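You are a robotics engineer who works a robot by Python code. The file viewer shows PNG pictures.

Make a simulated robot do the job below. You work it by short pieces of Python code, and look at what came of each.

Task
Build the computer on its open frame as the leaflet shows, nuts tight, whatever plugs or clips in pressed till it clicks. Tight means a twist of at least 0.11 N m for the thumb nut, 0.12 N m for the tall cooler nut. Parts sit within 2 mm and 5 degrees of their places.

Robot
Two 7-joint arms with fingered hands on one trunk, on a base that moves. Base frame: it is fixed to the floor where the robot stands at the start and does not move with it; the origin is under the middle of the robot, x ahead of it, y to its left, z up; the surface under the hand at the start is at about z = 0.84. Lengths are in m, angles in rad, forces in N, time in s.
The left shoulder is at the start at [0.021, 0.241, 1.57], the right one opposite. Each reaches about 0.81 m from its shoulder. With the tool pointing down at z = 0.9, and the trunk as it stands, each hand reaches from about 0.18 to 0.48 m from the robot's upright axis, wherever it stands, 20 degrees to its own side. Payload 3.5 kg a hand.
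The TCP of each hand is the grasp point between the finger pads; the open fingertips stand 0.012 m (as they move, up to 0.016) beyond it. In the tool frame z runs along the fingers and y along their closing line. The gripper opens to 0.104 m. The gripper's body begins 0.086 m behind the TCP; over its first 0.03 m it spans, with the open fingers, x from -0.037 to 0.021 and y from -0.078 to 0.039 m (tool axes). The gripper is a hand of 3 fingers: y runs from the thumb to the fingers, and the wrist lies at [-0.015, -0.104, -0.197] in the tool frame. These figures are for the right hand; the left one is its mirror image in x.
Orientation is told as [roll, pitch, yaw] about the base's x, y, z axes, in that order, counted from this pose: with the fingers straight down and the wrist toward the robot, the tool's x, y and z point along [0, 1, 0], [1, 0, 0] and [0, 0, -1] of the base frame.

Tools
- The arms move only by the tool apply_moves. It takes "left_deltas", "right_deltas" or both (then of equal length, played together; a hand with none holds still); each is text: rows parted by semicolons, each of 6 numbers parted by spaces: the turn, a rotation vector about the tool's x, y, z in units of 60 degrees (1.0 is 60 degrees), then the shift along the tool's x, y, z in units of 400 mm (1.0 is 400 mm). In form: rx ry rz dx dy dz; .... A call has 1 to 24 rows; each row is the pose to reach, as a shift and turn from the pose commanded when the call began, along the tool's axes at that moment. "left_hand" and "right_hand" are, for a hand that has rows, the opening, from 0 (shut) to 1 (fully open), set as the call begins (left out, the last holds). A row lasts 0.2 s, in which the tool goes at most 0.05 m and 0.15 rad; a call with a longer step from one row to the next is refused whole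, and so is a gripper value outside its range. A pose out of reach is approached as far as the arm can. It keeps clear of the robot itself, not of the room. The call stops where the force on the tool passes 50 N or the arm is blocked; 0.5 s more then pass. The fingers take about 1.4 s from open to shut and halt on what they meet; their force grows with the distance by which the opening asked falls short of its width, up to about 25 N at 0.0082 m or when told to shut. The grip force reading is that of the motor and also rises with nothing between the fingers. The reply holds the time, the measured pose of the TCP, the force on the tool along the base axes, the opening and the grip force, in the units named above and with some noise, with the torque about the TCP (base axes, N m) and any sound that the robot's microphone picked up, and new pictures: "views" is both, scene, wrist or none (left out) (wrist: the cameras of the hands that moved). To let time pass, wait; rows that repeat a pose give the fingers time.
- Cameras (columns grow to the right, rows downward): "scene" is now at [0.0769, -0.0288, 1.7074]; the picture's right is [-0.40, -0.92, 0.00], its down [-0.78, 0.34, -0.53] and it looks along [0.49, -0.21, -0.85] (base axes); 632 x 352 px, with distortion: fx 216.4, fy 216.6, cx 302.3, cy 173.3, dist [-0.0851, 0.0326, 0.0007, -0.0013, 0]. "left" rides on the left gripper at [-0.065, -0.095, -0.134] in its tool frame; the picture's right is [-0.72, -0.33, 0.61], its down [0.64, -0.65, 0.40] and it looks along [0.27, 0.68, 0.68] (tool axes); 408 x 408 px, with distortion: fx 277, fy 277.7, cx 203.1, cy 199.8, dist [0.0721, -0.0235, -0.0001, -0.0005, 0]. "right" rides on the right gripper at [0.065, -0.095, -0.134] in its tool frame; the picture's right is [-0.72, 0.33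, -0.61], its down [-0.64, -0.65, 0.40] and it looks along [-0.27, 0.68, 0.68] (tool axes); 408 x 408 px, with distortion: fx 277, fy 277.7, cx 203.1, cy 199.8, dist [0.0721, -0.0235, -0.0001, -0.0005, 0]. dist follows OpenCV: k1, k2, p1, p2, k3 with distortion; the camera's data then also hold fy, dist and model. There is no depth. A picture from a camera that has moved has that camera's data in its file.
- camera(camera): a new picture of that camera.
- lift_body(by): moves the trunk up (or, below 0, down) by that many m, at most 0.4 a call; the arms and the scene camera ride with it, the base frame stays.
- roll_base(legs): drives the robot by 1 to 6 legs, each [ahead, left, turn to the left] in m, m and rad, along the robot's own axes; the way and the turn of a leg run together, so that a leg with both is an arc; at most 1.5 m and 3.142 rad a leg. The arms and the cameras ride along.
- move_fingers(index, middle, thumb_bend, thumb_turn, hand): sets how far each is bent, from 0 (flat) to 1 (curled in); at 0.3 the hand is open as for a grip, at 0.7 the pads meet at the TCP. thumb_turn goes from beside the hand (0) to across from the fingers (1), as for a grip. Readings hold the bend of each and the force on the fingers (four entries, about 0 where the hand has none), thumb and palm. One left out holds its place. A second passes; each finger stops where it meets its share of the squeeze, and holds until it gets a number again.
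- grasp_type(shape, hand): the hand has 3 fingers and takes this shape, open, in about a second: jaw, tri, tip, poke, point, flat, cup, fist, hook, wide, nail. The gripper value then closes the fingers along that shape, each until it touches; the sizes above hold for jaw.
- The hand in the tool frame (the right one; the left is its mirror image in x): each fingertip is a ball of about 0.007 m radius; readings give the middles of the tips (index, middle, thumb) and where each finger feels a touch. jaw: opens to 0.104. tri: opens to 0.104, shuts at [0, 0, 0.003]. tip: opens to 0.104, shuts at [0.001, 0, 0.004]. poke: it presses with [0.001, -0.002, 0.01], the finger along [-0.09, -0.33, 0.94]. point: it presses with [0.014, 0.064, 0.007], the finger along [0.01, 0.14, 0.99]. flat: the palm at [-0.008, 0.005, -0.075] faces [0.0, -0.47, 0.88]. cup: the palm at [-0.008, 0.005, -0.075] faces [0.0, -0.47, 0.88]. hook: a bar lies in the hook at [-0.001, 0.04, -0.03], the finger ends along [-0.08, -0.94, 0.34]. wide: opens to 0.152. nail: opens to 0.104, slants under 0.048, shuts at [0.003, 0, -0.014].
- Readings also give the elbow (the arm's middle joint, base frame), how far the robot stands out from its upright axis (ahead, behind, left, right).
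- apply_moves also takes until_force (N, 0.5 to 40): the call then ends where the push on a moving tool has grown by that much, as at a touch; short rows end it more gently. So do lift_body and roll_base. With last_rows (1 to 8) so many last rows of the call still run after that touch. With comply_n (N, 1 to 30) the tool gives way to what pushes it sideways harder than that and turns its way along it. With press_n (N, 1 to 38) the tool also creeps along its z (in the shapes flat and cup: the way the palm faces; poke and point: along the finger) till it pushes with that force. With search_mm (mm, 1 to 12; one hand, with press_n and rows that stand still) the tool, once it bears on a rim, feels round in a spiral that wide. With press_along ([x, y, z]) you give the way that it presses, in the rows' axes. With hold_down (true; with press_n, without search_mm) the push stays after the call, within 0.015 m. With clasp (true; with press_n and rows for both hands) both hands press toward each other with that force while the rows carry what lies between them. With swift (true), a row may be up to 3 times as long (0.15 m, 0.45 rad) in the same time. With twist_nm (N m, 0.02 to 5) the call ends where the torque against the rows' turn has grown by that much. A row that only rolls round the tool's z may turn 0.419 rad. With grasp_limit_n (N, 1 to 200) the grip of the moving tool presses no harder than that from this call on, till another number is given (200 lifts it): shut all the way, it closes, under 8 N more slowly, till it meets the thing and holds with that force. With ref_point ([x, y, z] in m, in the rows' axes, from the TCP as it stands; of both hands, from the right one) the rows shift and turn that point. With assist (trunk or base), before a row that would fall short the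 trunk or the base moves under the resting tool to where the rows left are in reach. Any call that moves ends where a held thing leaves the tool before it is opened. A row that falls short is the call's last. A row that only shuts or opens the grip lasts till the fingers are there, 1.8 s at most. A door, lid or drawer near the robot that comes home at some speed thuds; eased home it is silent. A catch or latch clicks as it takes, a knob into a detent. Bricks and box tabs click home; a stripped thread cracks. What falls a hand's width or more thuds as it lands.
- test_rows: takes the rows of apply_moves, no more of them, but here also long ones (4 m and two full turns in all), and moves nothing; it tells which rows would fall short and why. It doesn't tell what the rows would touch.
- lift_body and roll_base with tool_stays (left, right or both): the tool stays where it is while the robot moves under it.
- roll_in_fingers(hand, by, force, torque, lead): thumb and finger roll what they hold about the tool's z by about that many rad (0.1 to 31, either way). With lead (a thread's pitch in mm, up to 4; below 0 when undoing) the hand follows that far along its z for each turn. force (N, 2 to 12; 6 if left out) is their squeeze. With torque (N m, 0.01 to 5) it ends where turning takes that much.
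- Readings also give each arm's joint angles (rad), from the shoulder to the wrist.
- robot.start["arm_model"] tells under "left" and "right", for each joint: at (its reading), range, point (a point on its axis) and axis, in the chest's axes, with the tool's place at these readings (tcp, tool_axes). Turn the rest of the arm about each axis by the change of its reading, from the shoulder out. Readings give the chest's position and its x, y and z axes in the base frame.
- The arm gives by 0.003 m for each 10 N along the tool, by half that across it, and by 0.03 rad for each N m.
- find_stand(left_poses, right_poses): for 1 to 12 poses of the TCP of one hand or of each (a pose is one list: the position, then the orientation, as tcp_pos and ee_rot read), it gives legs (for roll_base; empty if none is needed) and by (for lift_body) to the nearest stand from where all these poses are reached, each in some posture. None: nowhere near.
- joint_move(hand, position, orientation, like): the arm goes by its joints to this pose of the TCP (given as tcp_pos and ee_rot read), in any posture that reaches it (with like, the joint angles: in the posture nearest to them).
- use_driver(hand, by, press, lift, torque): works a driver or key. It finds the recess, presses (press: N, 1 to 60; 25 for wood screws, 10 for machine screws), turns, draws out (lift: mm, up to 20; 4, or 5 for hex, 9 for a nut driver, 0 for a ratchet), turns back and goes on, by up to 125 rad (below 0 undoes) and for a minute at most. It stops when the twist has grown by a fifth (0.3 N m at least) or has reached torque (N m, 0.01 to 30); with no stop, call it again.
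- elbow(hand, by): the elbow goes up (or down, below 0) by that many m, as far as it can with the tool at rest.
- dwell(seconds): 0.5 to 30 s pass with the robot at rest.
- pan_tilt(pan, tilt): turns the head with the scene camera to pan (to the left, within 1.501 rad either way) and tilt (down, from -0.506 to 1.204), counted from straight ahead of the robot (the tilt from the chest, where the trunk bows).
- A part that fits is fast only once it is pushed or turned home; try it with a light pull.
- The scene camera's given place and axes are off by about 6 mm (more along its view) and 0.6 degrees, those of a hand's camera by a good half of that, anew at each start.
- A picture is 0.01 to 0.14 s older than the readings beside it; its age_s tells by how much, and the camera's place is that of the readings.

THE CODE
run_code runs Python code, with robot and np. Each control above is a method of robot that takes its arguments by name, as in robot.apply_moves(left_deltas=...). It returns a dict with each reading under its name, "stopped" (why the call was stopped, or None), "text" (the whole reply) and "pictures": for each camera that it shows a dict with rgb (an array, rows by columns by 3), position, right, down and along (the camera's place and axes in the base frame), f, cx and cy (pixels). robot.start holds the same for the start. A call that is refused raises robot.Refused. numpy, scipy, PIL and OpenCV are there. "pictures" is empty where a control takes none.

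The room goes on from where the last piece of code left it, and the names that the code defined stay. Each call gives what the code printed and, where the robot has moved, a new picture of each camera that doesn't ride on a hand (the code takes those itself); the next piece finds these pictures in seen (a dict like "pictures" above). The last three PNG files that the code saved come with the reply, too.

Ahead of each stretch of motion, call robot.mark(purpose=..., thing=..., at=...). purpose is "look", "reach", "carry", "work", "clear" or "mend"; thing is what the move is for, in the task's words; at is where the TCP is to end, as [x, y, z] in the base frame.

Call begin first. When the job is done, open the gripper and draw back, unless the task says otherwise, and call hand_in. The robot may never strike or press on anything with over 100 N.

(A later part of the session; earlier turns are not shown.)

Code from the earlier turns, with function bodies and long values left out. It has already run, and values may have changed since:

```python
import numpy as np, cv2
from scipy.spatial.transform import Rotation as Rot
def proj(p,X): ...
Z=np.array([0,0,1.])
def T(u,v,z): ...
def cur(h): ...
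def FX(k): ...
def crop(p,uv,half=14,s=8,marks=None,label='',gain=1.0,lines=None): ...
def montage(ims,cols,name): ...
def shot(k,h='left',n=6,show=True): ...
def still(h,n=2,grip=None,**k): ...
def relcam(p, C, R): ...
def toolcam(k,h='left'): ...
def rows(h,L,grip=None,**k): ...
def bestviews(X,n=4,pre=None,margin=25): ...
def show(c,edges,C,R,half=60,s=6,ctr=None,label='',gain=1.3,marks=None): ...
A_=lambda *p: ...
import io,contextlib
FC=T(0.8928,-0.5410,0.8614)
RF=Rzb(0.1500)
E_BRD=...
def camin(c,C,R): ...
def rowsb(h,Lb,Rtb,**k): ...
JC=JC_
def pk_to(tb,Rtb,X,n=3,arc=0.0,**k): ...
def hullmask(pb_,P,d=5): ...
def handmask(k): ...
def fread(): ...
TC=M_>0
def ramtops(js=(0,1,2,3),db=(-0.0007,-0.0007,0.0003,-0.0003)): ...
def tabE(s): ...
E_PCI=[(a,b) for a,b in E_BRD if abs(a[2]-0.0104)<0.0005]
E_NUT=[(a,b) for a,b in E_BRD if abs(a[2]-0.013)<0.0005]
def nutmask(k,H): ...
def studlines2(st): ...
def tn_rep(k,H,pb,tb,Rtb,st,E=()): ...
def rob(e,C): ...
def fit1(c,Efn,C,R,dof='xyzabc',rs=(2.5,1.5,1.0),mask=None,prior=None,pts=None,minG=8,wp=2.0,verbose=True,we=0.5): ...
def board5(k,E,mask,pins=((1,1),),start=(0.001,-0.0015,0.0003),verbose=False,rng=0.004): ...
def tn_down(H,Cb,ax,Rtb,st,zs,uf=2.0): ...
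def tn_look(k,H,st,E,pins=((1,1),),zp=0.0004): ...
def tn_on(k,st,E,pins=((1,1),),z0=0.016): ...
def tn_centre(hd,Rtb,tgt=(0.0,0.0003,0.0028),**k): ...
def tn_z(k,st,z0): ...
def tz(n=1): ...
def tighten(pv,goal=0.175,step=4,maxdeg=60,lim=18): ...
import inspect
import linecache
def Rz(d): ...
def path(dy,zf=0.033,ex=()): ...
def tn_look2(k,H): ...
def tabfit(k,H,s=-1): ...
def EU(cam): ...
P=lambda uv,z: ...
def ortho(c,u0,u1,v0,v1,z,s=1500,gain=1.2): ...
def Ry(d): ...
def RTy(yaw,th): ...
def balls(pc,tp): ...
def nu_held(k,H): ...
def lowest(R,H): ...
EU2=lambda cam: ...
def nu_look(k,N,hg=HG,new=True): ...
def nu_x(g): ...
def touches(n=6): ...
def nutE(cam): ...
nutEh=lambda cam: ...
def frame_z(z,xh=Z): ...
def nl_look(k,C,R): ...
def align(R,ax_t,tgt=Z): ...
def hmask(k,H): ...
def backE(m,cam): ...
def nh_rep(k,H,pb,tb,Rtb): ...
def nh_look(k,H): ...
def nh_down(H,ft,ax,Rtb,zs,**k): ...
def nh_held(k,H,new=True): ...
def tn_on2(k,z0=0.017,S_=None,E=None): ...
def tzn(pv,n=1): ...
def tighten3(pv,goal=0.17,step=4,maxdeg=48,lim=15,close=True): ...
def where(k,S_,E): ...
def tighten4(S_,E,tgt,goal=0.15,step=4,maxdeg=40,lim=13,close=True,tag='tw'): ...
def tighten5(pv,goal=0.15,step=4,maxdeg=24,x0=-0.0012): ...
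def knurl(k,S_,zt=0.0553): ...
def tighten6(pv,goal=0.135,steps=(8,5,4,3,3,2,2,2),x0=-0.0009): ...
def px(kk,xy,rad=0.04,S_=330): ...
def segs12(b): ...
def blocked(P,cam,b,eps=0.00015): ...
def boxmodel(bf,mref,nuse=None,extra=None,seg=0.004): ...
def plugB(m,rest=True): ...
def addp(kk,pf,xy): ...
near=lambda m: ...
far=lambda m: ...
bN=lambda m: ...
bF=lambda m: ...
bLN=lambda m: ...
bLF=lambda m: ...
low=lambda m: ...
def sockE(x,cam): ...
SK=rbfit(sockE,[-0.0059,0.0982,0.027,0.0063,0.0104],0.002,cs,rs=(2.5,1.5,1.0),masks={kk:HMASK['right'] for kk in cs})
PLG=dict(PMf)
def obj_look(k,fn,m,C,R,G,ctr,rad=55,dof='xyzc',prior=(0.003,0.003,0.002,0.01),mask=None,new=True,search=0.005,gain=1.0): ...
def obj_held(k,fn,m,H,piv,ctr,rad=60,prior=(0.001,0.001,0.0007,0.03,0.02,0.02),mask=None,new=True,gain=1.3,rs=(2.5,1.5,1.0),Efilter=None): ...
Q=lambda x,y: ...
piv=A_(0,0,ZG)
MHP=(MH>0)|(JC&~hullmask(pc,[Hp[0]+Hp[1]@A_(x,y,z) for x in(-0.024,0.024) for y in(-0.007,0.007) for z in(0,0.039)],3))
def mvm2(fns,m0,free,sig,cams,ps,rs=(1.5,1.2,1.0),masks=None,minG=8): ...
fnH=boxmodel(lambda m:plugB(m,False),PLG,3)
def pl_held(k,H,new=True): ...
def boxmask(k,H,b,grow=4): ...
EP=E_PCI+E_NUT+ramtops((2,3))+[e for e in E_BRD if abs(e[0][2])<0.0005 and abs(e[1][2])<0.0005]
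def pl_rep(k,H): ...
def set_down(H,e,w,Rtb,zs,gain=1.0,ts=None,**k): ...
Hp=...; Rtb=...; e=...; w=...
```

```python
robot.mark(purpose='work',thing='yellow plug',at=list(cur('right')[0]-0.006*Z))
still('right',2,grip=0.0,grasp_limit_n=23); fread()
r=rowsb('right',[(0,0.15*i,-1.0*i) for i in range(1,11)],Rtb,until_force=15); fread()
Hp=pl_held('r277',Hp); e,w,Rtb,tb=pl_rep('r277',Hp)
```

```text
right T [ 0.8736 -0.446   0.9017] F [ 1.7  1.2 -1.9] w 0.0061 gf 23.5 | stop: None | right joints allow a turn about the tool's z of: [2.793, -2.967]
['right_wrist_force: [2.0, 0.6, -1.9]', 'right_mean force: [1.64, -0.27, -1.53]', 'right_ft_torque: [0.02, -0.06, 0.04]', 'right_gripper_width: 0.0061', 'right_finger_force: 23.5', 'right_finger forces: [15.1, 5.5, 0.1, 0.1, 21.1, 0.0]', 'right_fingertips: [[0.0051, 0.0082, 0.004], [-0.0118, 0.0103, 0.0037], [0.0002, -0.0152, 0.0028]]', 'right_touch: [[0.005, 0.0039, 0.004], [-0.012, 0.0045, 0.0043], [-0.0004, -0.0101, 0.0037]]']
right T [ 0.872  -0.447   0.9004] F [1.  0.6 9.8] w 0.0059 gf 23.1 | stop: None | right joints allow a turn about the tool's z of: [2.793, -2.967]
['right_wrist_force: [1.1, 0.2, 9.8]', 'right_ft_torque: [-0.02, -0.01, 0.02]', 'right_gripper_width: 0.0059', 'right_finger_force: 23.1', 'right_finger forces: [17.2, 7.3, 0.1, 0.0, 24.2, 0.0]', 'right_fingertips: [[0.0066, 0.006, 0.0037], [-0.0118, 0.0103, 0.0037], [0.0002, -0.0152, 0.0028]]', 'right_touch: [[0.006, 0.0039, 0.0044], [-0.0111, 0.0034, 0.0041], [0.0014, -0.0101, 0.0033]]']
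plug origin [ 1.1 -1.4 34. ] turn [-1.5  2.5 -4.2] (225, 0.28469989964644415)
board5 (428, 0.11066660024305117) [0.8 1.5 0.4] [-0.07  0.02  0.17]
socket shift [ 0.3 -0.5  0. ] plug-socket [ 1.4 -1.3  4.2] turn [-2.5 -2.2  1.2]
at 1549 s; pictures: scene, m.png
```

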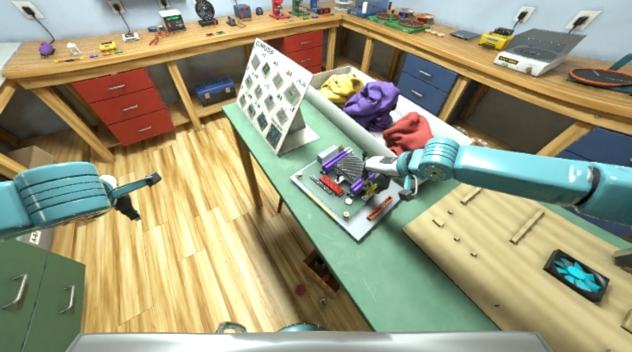

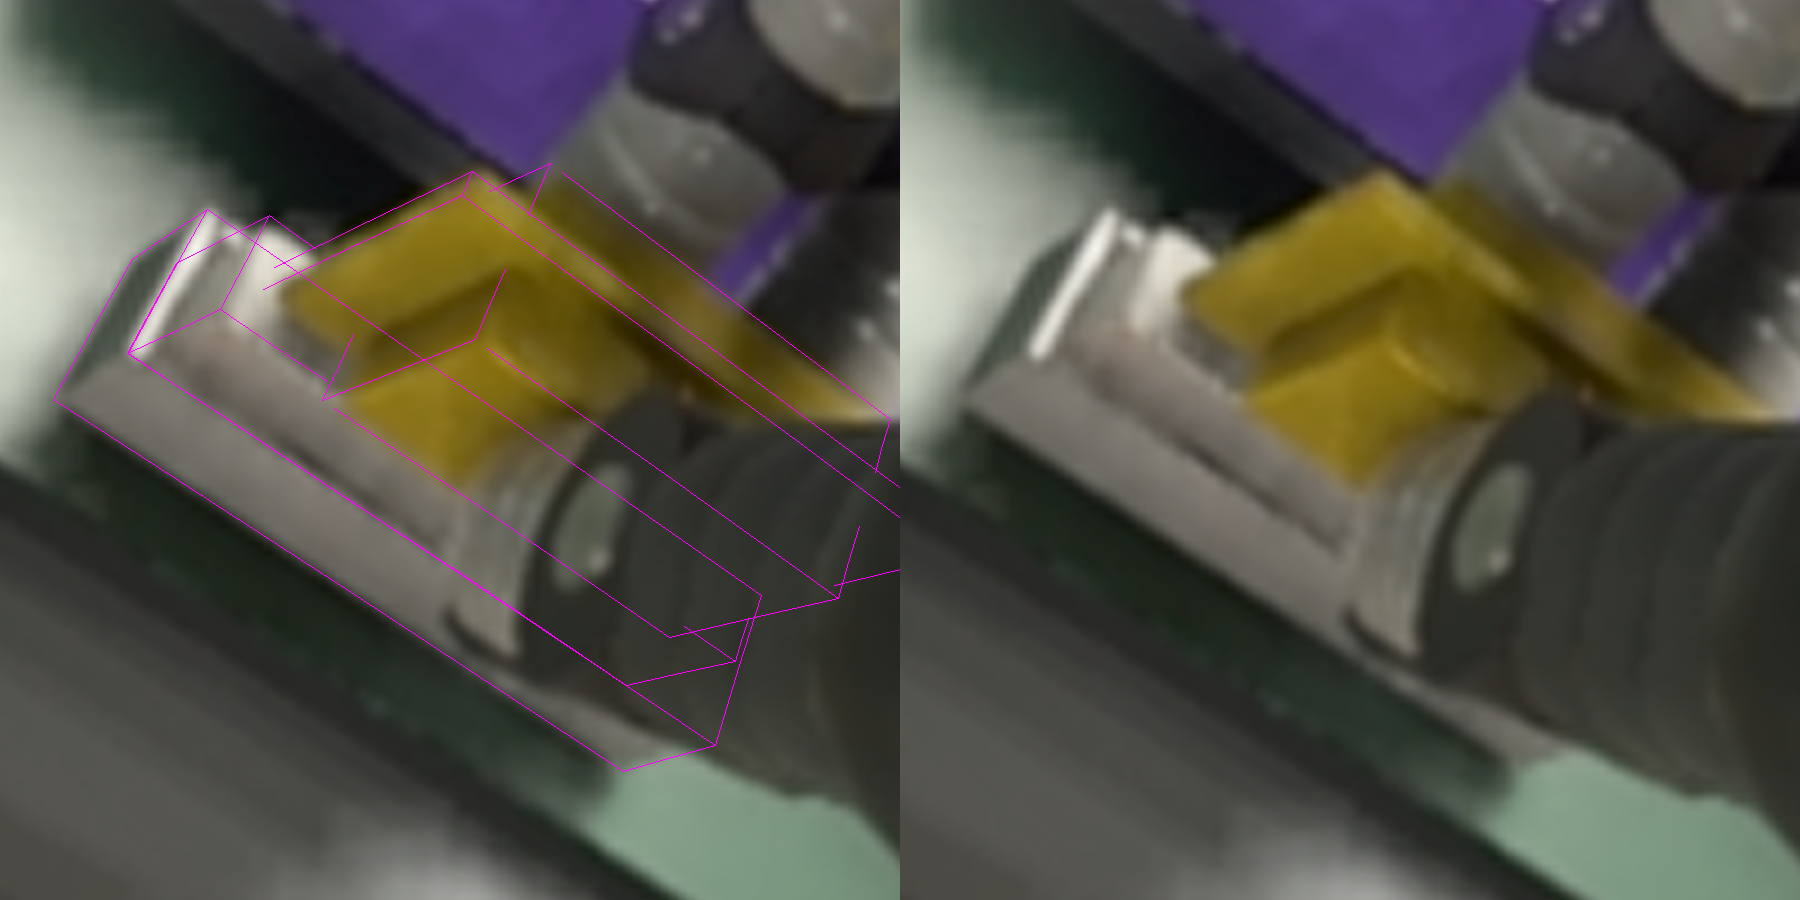

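```python
def pl_held(k,H,new=True,zmin=0.0125):
    if new: shot(k,'right',n=8,show=False)
    with contextlib.redirect_stdout(io.StringIO()):
        H=obj_held(k,fnH,PLG,H,piv,(0,0,0.02),mask=MHP,new=False,rs=(1.8,1.2,1.0),prior=(0.0006,0.0004,0.0008,0.02,0.015,0.02),Efilter=lambda e:min(e[0][2],e[1][2])>zmin)
    print('plug origin',(H[0]*1e3).round(1),'turn',np.degrees(Rot.from_matrix(H[1]@np.diag([1.,-1,-1])).as_rotvec()).round(1),fit1.q); return H
Hp1=(A_(0,-0.0025,0.034),Rot.from_rotvec(np.radians([0.2,0.6,-3.2])).as_matrix()@np.diag([1.,-1,-1]))
Hp=pl_held('r277',Hp1,False); e,w,Rtb,tb=pl_rep('r277',Hp)
r=rowsb('right',[(0,0.15*i,-1.0*i) for i in range(1,8)],Rtb,until_force=9); fread()
Hp=pl_held('r278',Hp1); e,w,Rtb,tb=pl_rep('r278',Hp); print(tb*1e3)
```

```text
plug origin [ 0.2 -2.1 34. ] turn [-0.3  1.1 -3.1] (182, 0.30100310308544787)
board5 (428, 0.11066660024305117) [0.8 1.5 0.4] [-0.07  0.02  0.17]
socket shift [ 0.3 -0.5  0. ] plug-socket [ 0.5 -0.6  4.3] turn [-1.3 -0.8  0.1]
right T [ 0.8725 -0.4473  0.9004] F [3.5 1.8 2.5] w 0.0052 gf 22.9 | stop: stopped in row 7 (right hand): the force on the tool changed by as much as was asked; the commanded pose now lies on the row's line, as far along as the tool got | right joints allow a turn about the tool's z of: [2.793, -2.967] / stopped in row 7 (right hand): the force on the tool changed by as much as was asked; the commanded pose now lies on the row's line, as far along as the tool got
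['right_wrist_force: [3.9, 0.5, 2.5]', 'right_ft_torque: [-0.01, -0.05, 0.02]', 'right_gripper_width: 0.0052', 'right_finger_force: 22.9', 'right_finger forces: [14.7, 7.9, 0.0, 0.0, 22.8, 0.0]', 'right_fingertips: [[0.0037, 0.0083, 0.0039], [-0.0107, 0.0091, 0.0037], [0.0002, -0.0152, 0.0028]]', 'right_touch: [[0.0037, 0.0036, 0.0038], [-0.0109, 0.0035, 0.0042], [-0.0004, -0.0099, 0.0021]]']
plug origin [-0.2 -2.8 34. ] turn [ 0.7  1.3 -2.9] (179, 0.27633442918777185)
board5 (429, 0.11006453749842765) [-0.7  0.8  1.4] [-0.04 -0.    0.19]
socket shift [ 0.2 -0.6  0. ] plug-socket [ 0.9 -0.4  4.1] turn [-0.4 -1.2 -0. ]
[-4.341  95.6091 38.2084]
at 1551 s; pictures: scene, m.png
```

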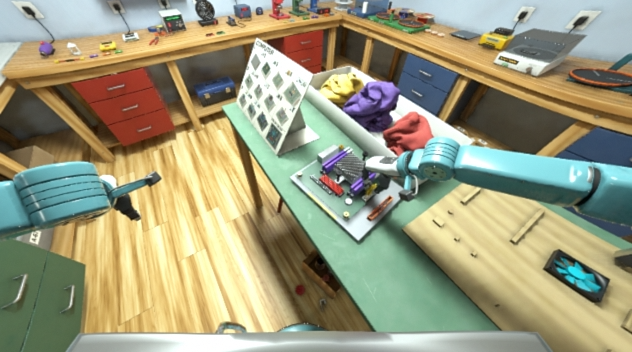

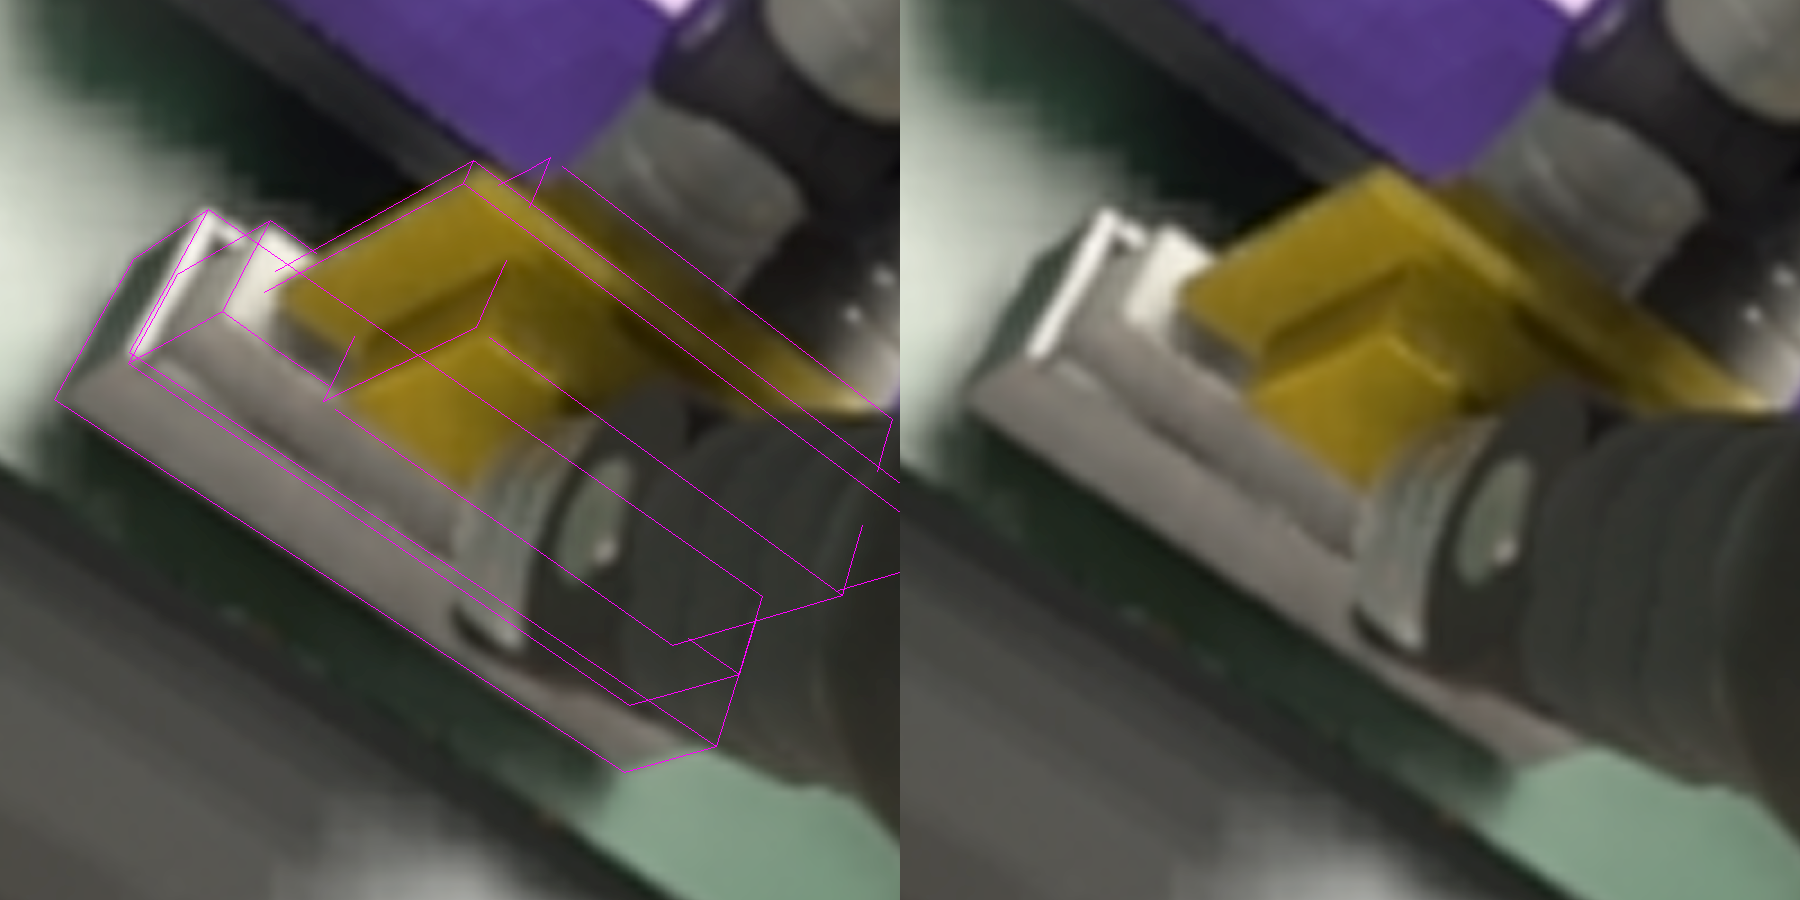

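```python
r=rowsb('right',[(0.8,0.5,0),(0.8,1.0,0),(0.8,1.5,0),(0.8,2.0,0),(0.8,2.0,0),(0.8,2.0,0)],Rtb,press_n=24); fread()
Hp=pl_held('r279',Hp1); e,w,Rtb,tb=pl_rep('r279',Hp); print(tb*1e3)
```

```text
right T [ 0.8746 -0.4466  0.8985] F [ 1.   4.6 24.9] w 0.0052 gf 23.2 | stop: None | right joints allow a turn about the tool's z of: [2.793, -0.175]
['right_wrist_force: [2.5, 4.0, 24.9]', 'right_mean force: [2.11, 3.55, 23.39]', 'right_ft_torque: [-0.12, 0.16, 0.04]', 'right_gripper_width: 0.0052', 'right_finger_force: 23.2', 'right_finger forces: [15.1, 21.0, 0.0, 0.0, 27.4, 0.1]', 'right_fingertips: [[0.0041, 0.0071, 0.0047], [-0.0107, 0.0091, 0.0037], [-0.0011, -0.0152, 0.0029]]', 'right_touch: [[0.0044, 0.0027, 0.0049], [-0.0104, 0.0242, 0.0021], [-0.0009, -0.0105, 0.0034]]']
plug origin [-0.4 -2.9 33.7] turn [ 1.   1.5 -3.5] (170, 0.32384227309196395)
board5 (430, 0.10500703571491338) [ 1.  -0.4  0.9] [-0.09 -0.03  0.17]
socket shift [ 0.2 -0.5  0. ] plug-socket [ 0.5 -1.1  3.5] turn [-0.8 -0.8  0.4]
[-4.1902 95.1021 37.2605]
at 1552 s; pictures: scene, m.png
```

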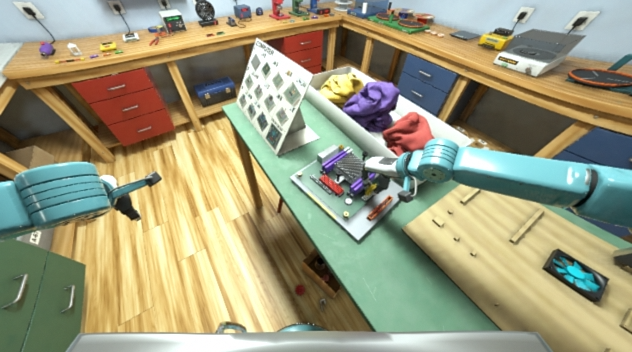

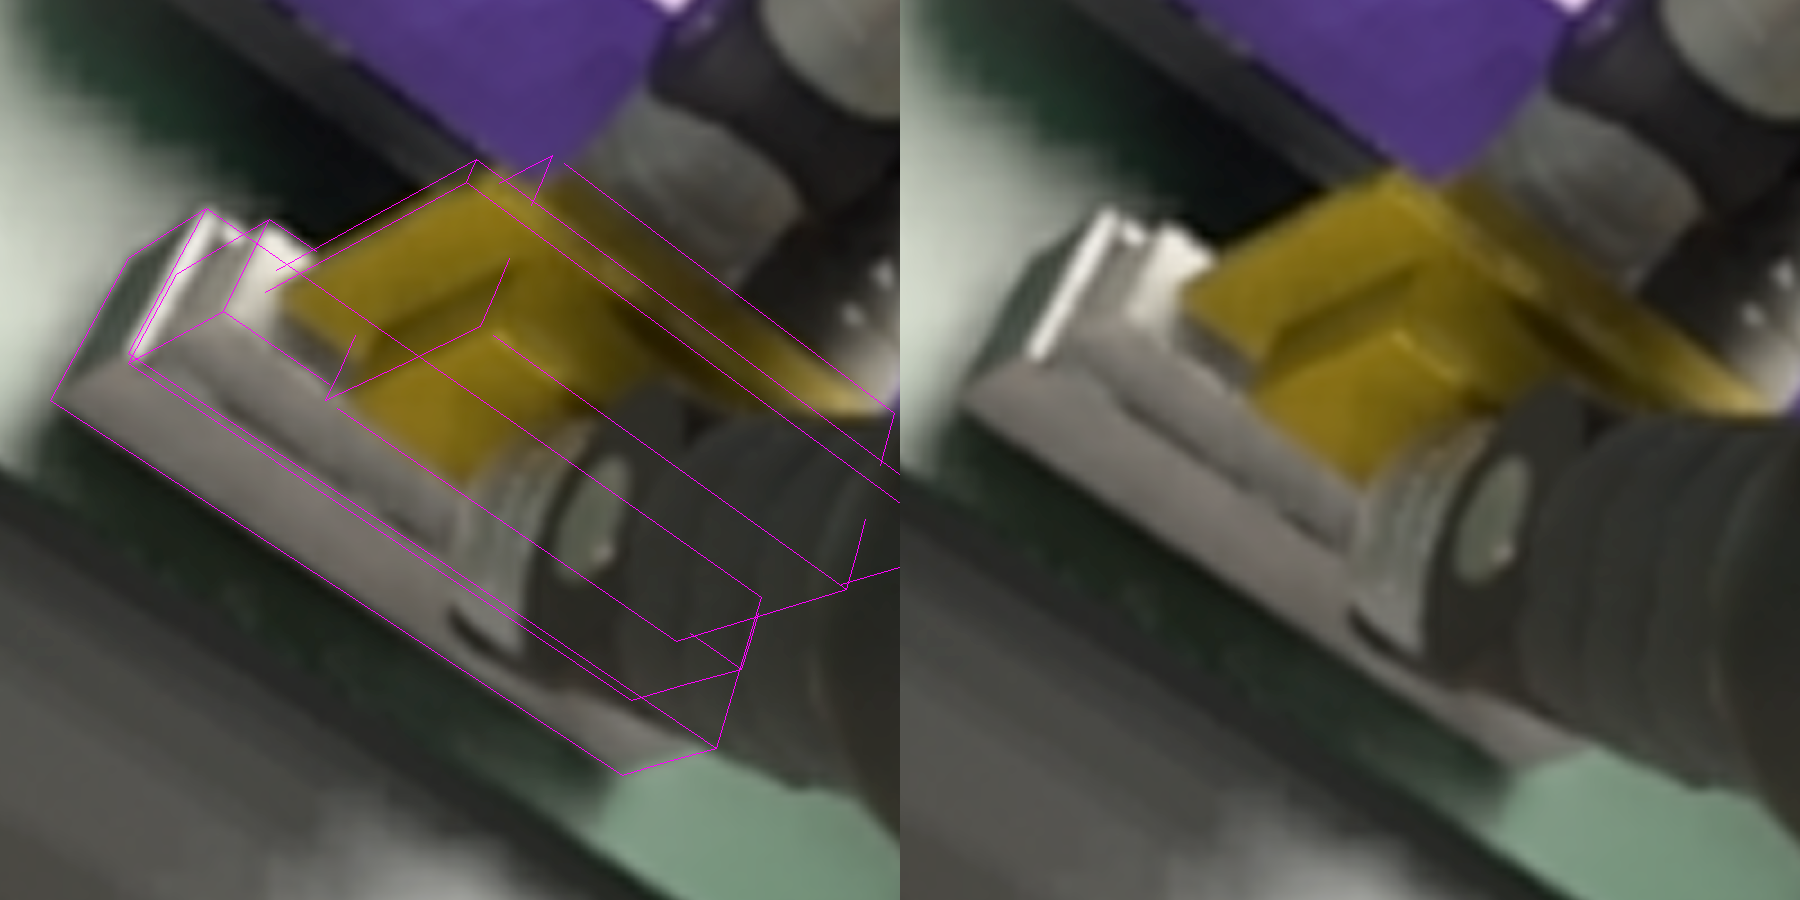

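```python
rowsb('right',[(0,-0.7,3.5),(0,-1.2,7.0),(0,-1.2,7.0)],Rtb); fread()
rowsb('right',[(0,0.8,0),(0,1.5,0.5),(0,2,2),(0,2,6),(0,2,14),(0,2,24),(0,2,32)],Rtb,grip=0.19); fread()
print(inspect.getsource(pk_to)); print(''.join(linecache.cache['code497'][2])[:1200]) 
def pl_board(k,P0=None,mask=None,new=True,start=(0.001,0.0005,0.001)):
    if new: shot(k,'right',n=8,show=False)
    mk=handmask(k) if mask is None else mask
    c=FX(k); pm=hullmask(relcam(c,FC,RF),[A_(SK[0]+x,SK[1]+y,z) for x in(-0.024,0.024) for y in(-0.007,0.007) for z in(0.012,0.044)],4)
    pb,tb,Rtb=board5(k,EP,mk|pm,pins=(),start=start,rng=0.005)
    P0=P0 or (A_(SK[0]+0.0003,SK[1]-0.0005,0.003),np.eye(3)); E=[e for e in fnH(PLG,camin(pb,*P0)) if min(e[0][2],e[1][2])>0.0125]
    C,R=fit1(pb,lambda cam:E,*P0,'xyzab',rs=(3,2,1.2,1.0),prior=[0.0003,0.0003,0.003,0.02,0.02],mask=mk,minG=8,verbose=False)
    print('plug',((C-A_(SK[0],SK[1],0))*1e3).round(1),np.degrees(Rot.from_matrix(R).as_rotvec()).round(1),fit1.q,'tool',(tb*1e3).round(1))
    X=A_(SK[0],SK[1],0.022); montage([show(pb,[(C+R@A,C+R@B) for A,B in E]+sockE(SK,pb['position']),np.zeros(3),np.eye(3),50,9,ctr=X,gain=1.2),crop(pb,proj(pb,X),50,9,gain=1.2)],2,'m.png'); return (C,R),tb,Rtb
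PP_,tb,Rtb=pl_board('r280')
```

```text
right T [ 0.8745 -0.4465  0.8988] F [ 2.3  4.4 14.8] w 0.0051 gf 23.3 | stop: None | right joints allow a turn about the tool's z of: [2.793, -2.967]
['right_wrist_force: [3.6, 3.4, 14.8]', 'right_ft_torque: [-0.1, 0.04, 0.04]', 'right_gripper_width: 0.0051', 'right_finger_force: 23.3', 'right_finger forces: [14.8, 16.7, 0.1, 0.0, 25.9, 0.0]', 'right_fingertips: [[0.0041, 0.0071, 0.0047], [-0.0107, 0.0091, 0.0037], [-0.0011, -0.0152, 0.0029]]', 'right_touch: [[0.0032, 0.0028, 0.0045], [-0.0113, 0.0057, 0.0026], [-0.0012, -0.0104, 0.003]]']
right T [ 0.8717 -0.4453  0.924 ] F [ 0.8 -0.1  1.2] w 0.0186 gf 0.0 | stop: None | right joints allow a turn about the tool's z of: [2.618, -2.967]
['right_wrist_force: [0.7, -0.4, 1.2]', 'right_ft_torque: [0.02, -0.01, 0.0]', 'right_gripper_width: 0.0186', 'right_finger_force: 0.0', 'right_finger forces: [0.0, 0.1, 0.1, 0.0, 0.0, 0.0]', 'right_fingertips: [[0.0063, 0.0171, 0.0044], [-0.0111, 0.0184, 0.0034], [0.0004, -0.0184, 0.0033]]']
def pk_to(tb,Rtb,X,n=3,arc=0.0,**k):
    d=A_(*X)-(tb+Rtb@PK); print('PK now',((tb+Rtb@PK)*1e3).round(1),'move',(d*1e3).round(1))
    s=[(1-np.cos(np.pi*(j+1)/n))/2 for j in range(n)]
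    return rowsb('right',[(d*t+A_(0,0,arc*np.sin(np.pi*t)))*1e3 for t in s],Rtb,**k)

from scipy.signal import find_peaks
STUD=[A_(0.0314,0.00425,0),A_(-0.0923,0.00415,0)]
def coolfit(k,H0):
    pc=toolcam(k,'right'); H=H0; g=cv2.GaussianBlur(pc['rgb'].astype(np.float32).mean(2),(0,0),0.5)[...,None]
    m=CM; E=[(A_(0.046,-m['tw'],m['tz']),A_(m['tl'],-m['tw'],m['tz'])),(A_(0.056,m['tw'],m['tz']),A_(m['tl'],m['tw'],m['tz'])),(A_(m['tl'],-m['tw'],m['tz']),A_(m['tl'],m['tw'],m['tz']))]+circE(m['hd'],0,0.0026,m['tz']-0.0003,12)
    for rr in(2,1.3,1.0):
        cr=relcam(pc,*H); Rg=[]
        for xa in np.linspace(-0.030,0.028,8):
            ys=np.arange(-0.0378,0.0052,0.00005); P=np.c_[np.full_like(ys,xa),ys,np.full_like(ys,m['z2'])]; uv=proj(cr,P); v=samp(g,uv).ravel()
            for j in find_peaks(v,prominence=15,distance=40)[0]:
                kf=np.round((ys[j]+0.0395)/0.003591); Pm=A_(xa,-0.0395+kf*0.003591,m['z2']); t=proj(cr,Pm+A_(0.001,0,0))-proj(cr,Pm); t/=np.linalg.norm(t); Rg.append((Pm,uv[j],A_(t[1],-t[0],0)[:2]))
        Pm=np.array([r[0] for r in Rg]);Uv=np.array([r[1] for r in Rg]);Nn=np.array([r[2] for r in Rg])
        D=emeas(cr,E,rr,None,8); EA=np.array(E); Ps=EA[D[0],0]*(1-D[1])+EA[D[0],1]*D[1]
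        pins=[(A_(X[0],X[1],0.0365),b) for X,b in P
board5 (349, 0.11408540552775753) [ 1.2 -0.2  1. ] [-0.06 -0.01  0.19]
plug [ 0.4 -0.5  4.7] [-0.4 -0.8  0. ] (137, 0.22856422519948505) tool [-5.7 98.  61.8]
at 1557 s; pictures: scene, m.png
```

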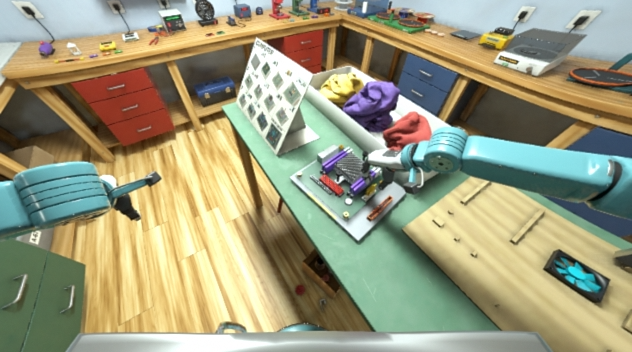

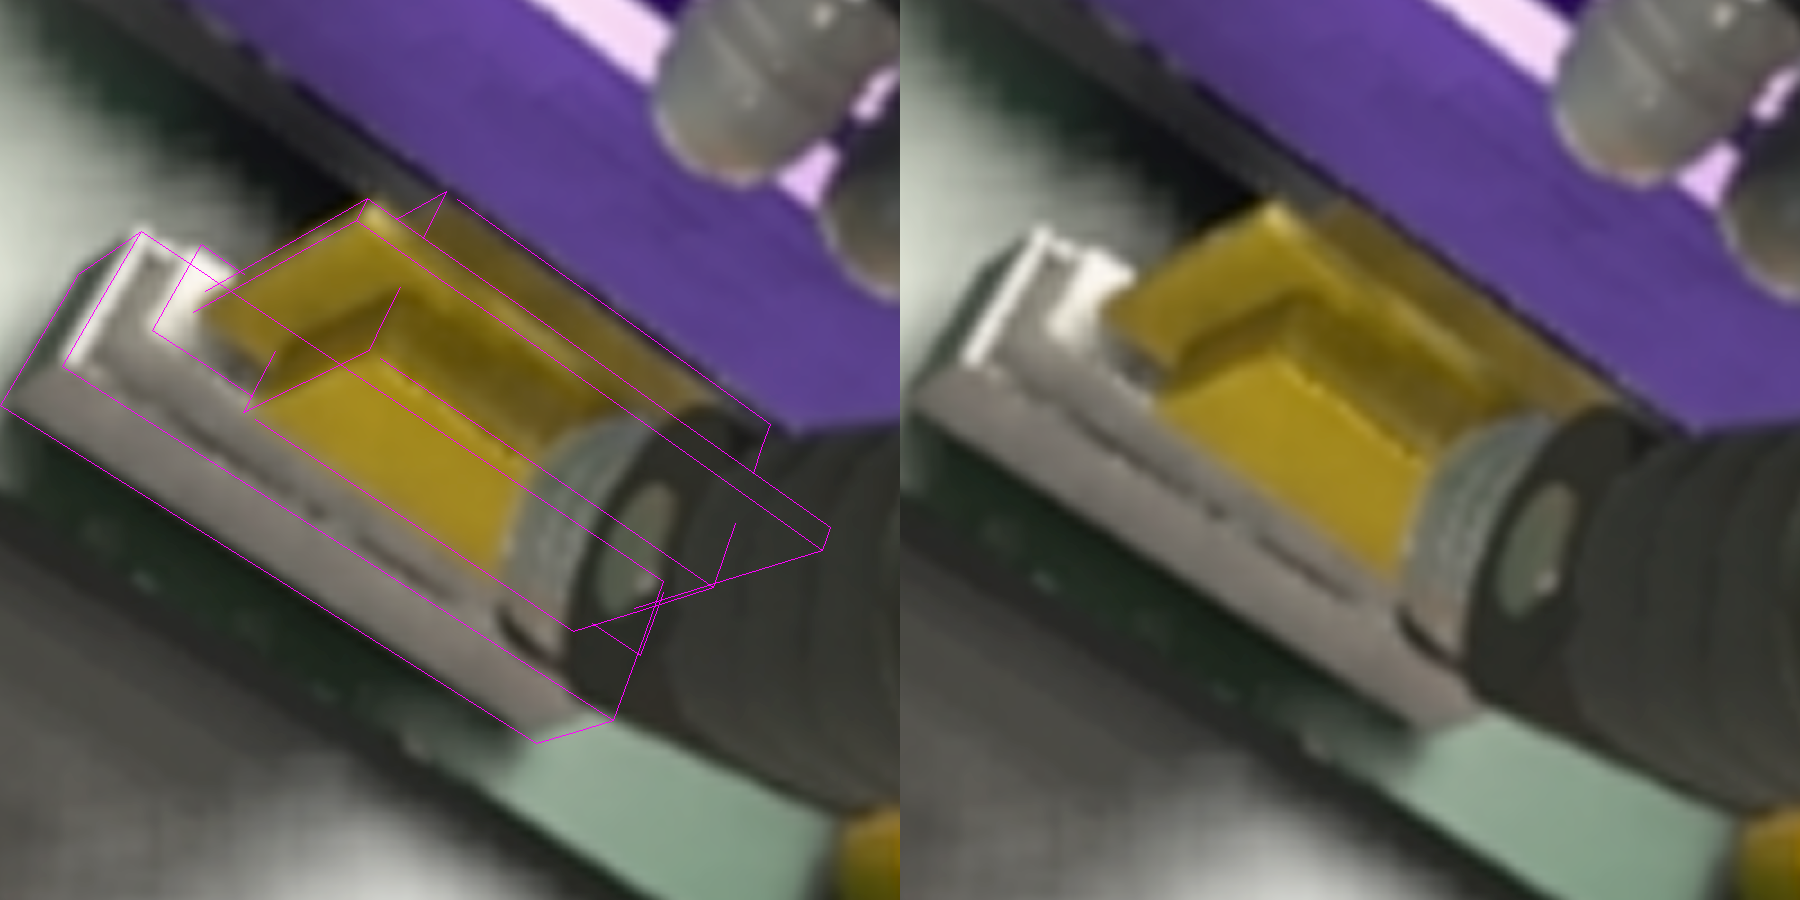

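```python
tp_=A_(-0.0015,-0.0015,0.0096); top=PP_[0]+PP_[1]@A_(0,0,PLG['z3'])
Rd=np.diag([1.,-1,-1]); w=np.degrees(Rot.from_matrix(Rd@Rtb.T).as_rotvec()); d=top-(tb+Rtb@tp_); print(w.round(1),(d*1e3).round(1))
rows('right',[(*(Rtb.T@w*t),*(Rtb.T@A_(d[0]*t,d[1]*t,(d[2]+0.004)*t))) for t in(0.3,0.6,0.85,1,1)],ref_point=list(tp_),grip=0.0,grasp_limit_n=25); fread()
PP_,tb,Rtb=pl_board('r281',PP_,mask=JC|TC); d=top-(tb+Rtb@tp_); print((d*1e3).round(1))
```

```text
[ 0.6 -0.1  3. ] [ 1.4 -1.  -9.3]
right T [ 0.874  -0.4453  0.9189] F [0.  0.2 0. ] w 0.0 gf 24.8 | stop: None | right joints allow a turn about the tool's z of: [2.793, -2.967]
['right_wrist_force: [0.1, 0.2, 0.0]', 'right_ft_torque: [0.01, -0.06, -0.01]', 'right_gripper_width: 0.0', 'right_finger_force: 24.8', 'right_finger forces: [0.0, 0.0, 0.1, 0.0, 0.1, 0.1]', 'right_fingertips: [[0.0062, 0.0026, 0.0035], [-0.0101, 0.0048, 0.003], [-0.0024, 0.0003, 0.0014]]']
board5 (378, 0.10973290310410036) [0.2 0.7 1.1] [-0.08 -0.01  0.14]
plug [ 0.5 -0.6  3.8] [ 0.1 -1.7  0. ] (144, 0.19929389166050235) tool [-3.6 96.4 58.3]
[-0.6  0.7 -5.8]
at 1558 s; pictures: scene, m.png
```

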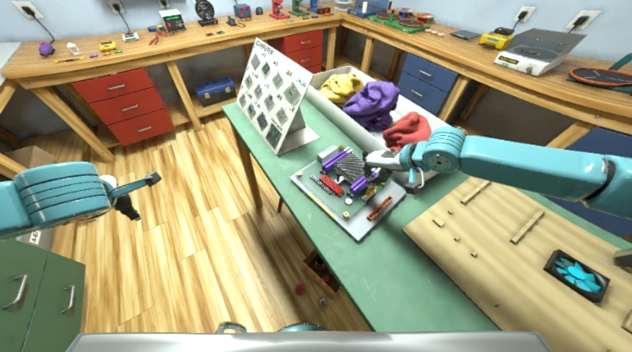

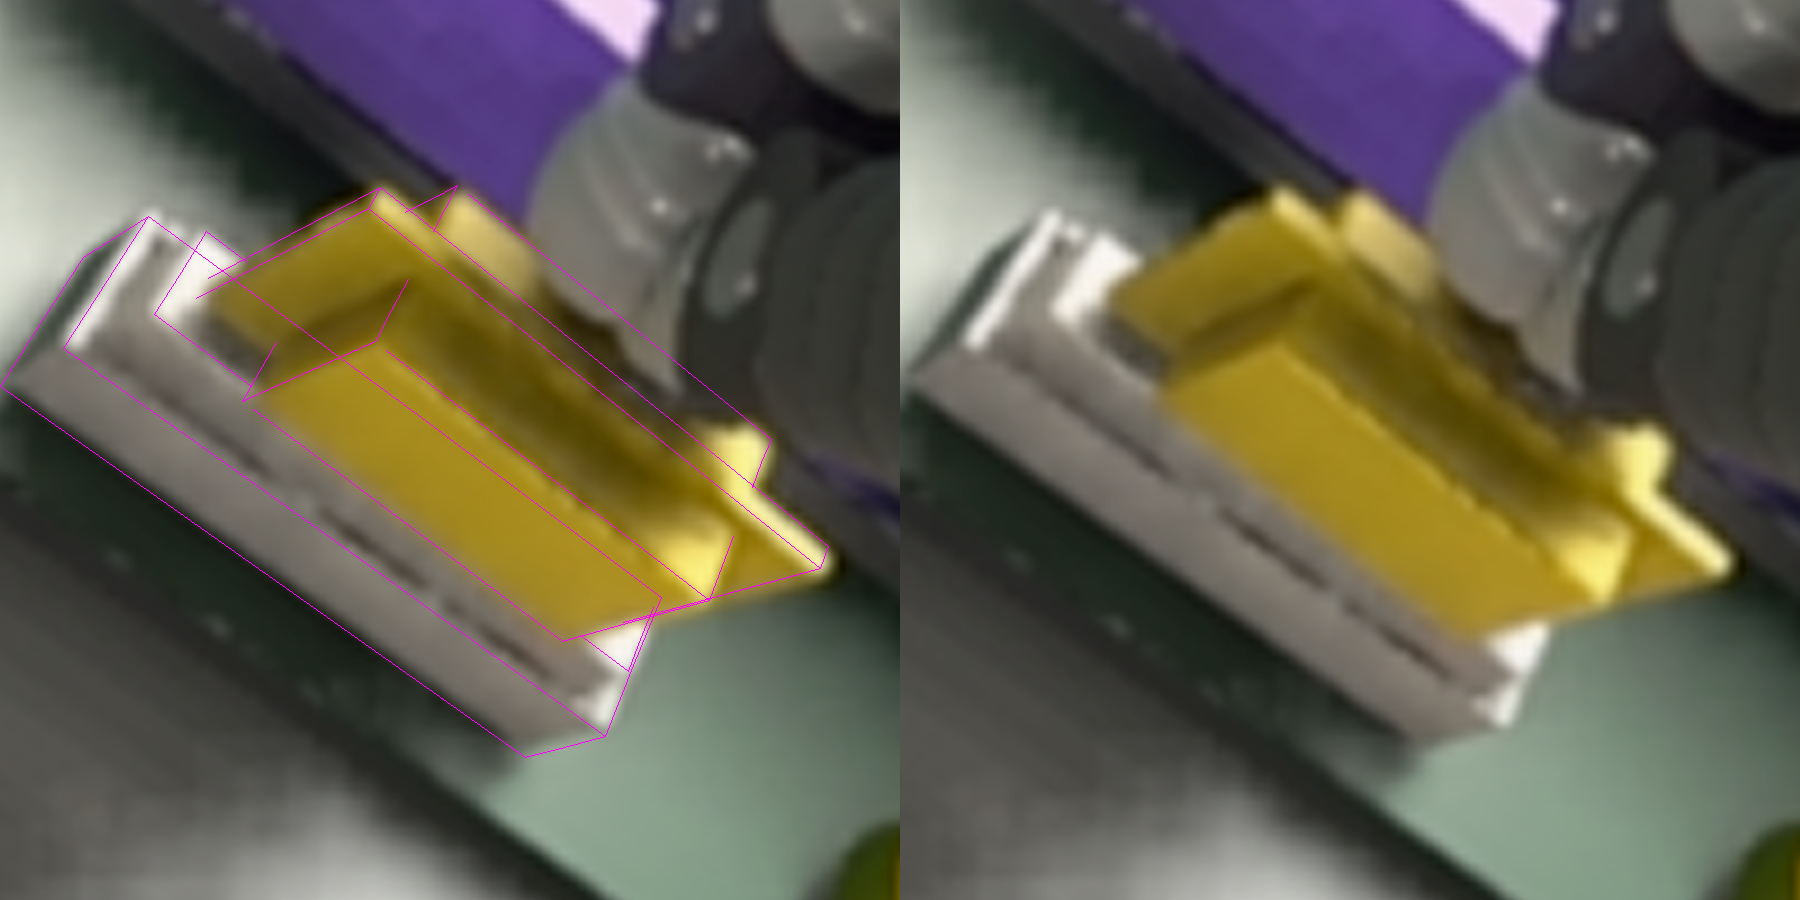

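```python
tp_=A_(-0.0015,0.0012,0.0096); d=(top-(tb+Rtb@tp_))*1e3; print(d.round(1))
rowsb('right',[(d[0]*0.8,d[1]*0.8,z) for z in(-1,-3,-4.5,-6,-7.5,-9,-10)],Rtb,until_force=3); fread()
r=rowsb('right',[(0,0.6,0),(0,1.2,0),(0,1.8,0),(0,2,0),(0,2,0)],Rtb,press_n=18); fread()
PP_,tb,Rtb=pl_board('r282',PP_,mask=JC|TC)
```

```text
[-0.6  3.4 -5.9]
right T [ 0.873  -0.4432  0.9145] F [-0.6 -0.2  2.3] w 0.0 gf 24.7 | stop: stopped in row 6 (right hand): the force on the tool changed by as much as was asked; the commanded pose now lies on the row's line, as far along as the tool got | right joints allow a turn about the tool's z of: [2.793, -2.967] / stopped in row 6 (right hand): the force on the tool changed by as much as was asked; the commanded pose now lies on the row's line, as far along as the tool got
['right_wrist_force: [-0.6, 0.0, 2.3]', 'right_ft_torque: [0.04, -0.04, 0.01]', 'right_gripper_width: 0.0', 'right_finger_force: 24.7', 'right_finger forces: [0.0, 0.1, 0.0, 0.1, 0.0, 0.0]', 'right_fingertips: [[0.0062, 0.0026, 0.0035], [-0.0114, 0.0046, 0.003], [-0.0024, 0.0003, 0.0014]]']
   >>>> heard: snap
right T [ 0.8747 -0.4439  0.9097] F [ 1.7 -1.6 15.7] w 0.0 gf 8.8 | stop: None | right joints allow a turn about the tool's z of: [2.793, -2.967] / heard: snap
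['right_wrist_force: [1.1, -2.1, 15.7]', 'right_ft_torque: [-0.02, -0.08, 0.03]', 'right_gripper_width: 0.0', 'right_finger_force: 8.8', 'right_finger forces: [26.5, 0.0, 0.1, 0.1, 0.0, 0.0]', 'right_fingertips: [[0.0058, 0.0, 0.0032], [-0.0124, 0.0065, 0.0029], [-0.0035, -0.0005, 0.0011]]', 'right_touch: [[0.0044, -0.0004, 0.006], -, -]']
board5 (375, 0.12751461347849022) [-0.   1.2  1.8] [-0.06 -0.01  0.12]
plug [ 0.5 -0.6  4.1] [ 0.6 -1.2  0. ] (76, 0.23706882886851854) tool [-2.9 98.9 48.1]
at 1562 s; pictures: scene, m.png
```

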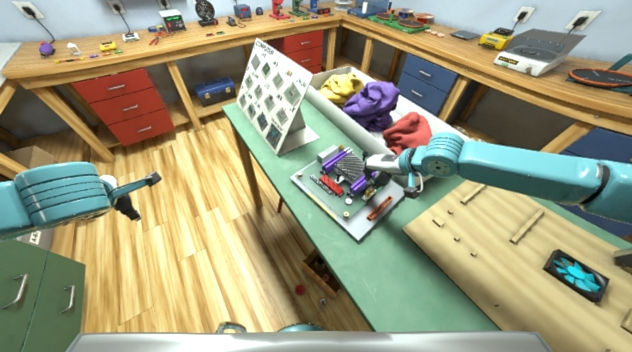

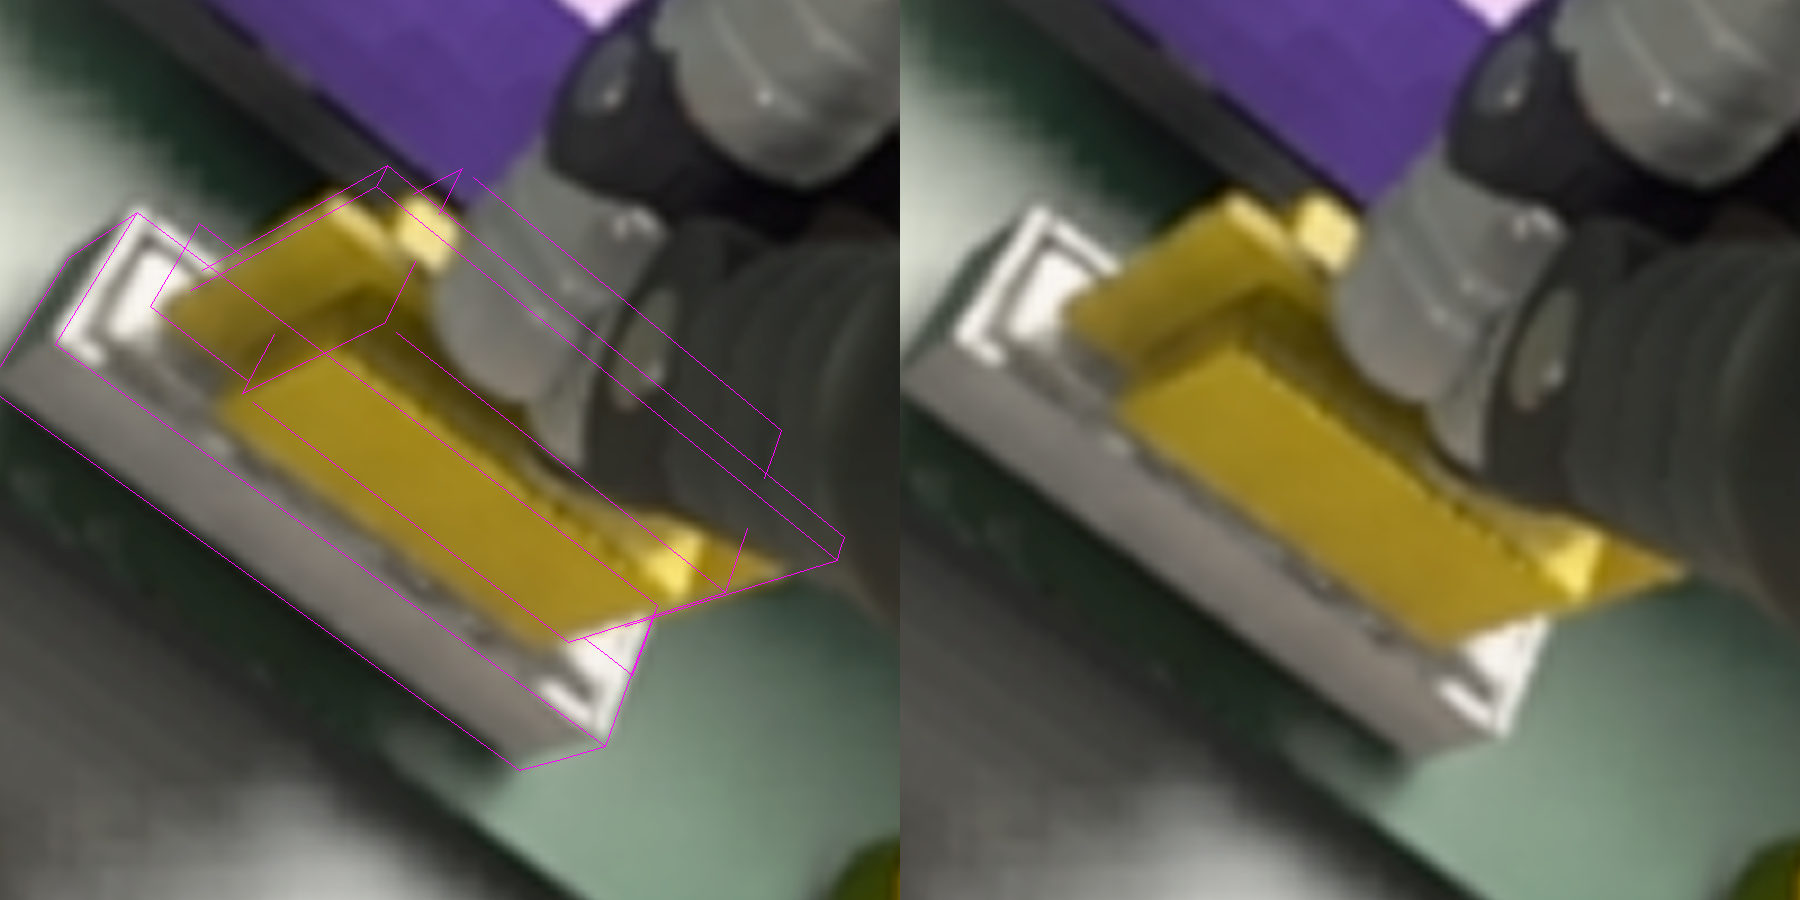

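```python
PP_,tb,Rtb=pl_board('r282',(A_(SK[0]+0.0003,SK[1]-0.0005,-0.0005),np.eye(3)),mask=JC|TC,new=False)
Xf=T(0.60,-0.005,0.86); bv=bestviews(Xf); print([(round(float(b[0]),2),b[1]) for b in bv][:40])
ims=[]
for kk in('r126','r127','r270','r220','r239','r96','r135','r242'):
    c=FX(kk); d=np.linalg.norm(c['position']-Xf); h=int(277*0.075/d); ims.append(crop(c,proj(c,Xf),h,max(1,int(250/h)+1),gain=1.5,label=kk).resize((495,495)))
montage(ims,4,'b.png')
```

```text
board5 (375, 0.12751461347849022) [-0.   1.2  1.8] [-0.06 -0.01  0.12]
plug [ 0.3 -0.6 -0.2] [-0.6  0.2  0. ] (112, 0.27972872395745096) tool [-2.9 98.9 48.1]
[(0.17, 'r127'), (0.17, 'r128'), (0.18, 'r104'), (0.18, 'r99'), (0.18, 'r105'), (0.18, 'r129'), (0.18, 'r103'), (0.18, 'r106'), (0.18, 'r107'), (0.19, 'r102'), (0.19, 'r101'), (0.19, 'r98'), (0.19, 'r100'), (0.21, 'r126'), (0.22, 'r97'), (0.23, 'r244'), (0.23, 'r245'), (0.26, 'r96'), (0.38, 'M2'), (0.39, 'N1'), (0.41, 'B3'), (0.41, 'B4'), (0.41, 'B9'), (0.42, 'B5'), (0.43, 'B8'), (0.43, 't'), (0.43, 'B6'), (0.43, 'B7'), (0.43, 'B2'), (0.43, 'N26'), (0.43, 'B1'), (0.45, 'N24'), (0.45, 'N23'), (0.45, 'N19'), (0.45, 'N20'), (0.46, 'N12'), (0.46, 'N13'), (0.48, 'M1'), (1.53, 'L2')]
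at 1562 s; pictures: m.png, b.png
```

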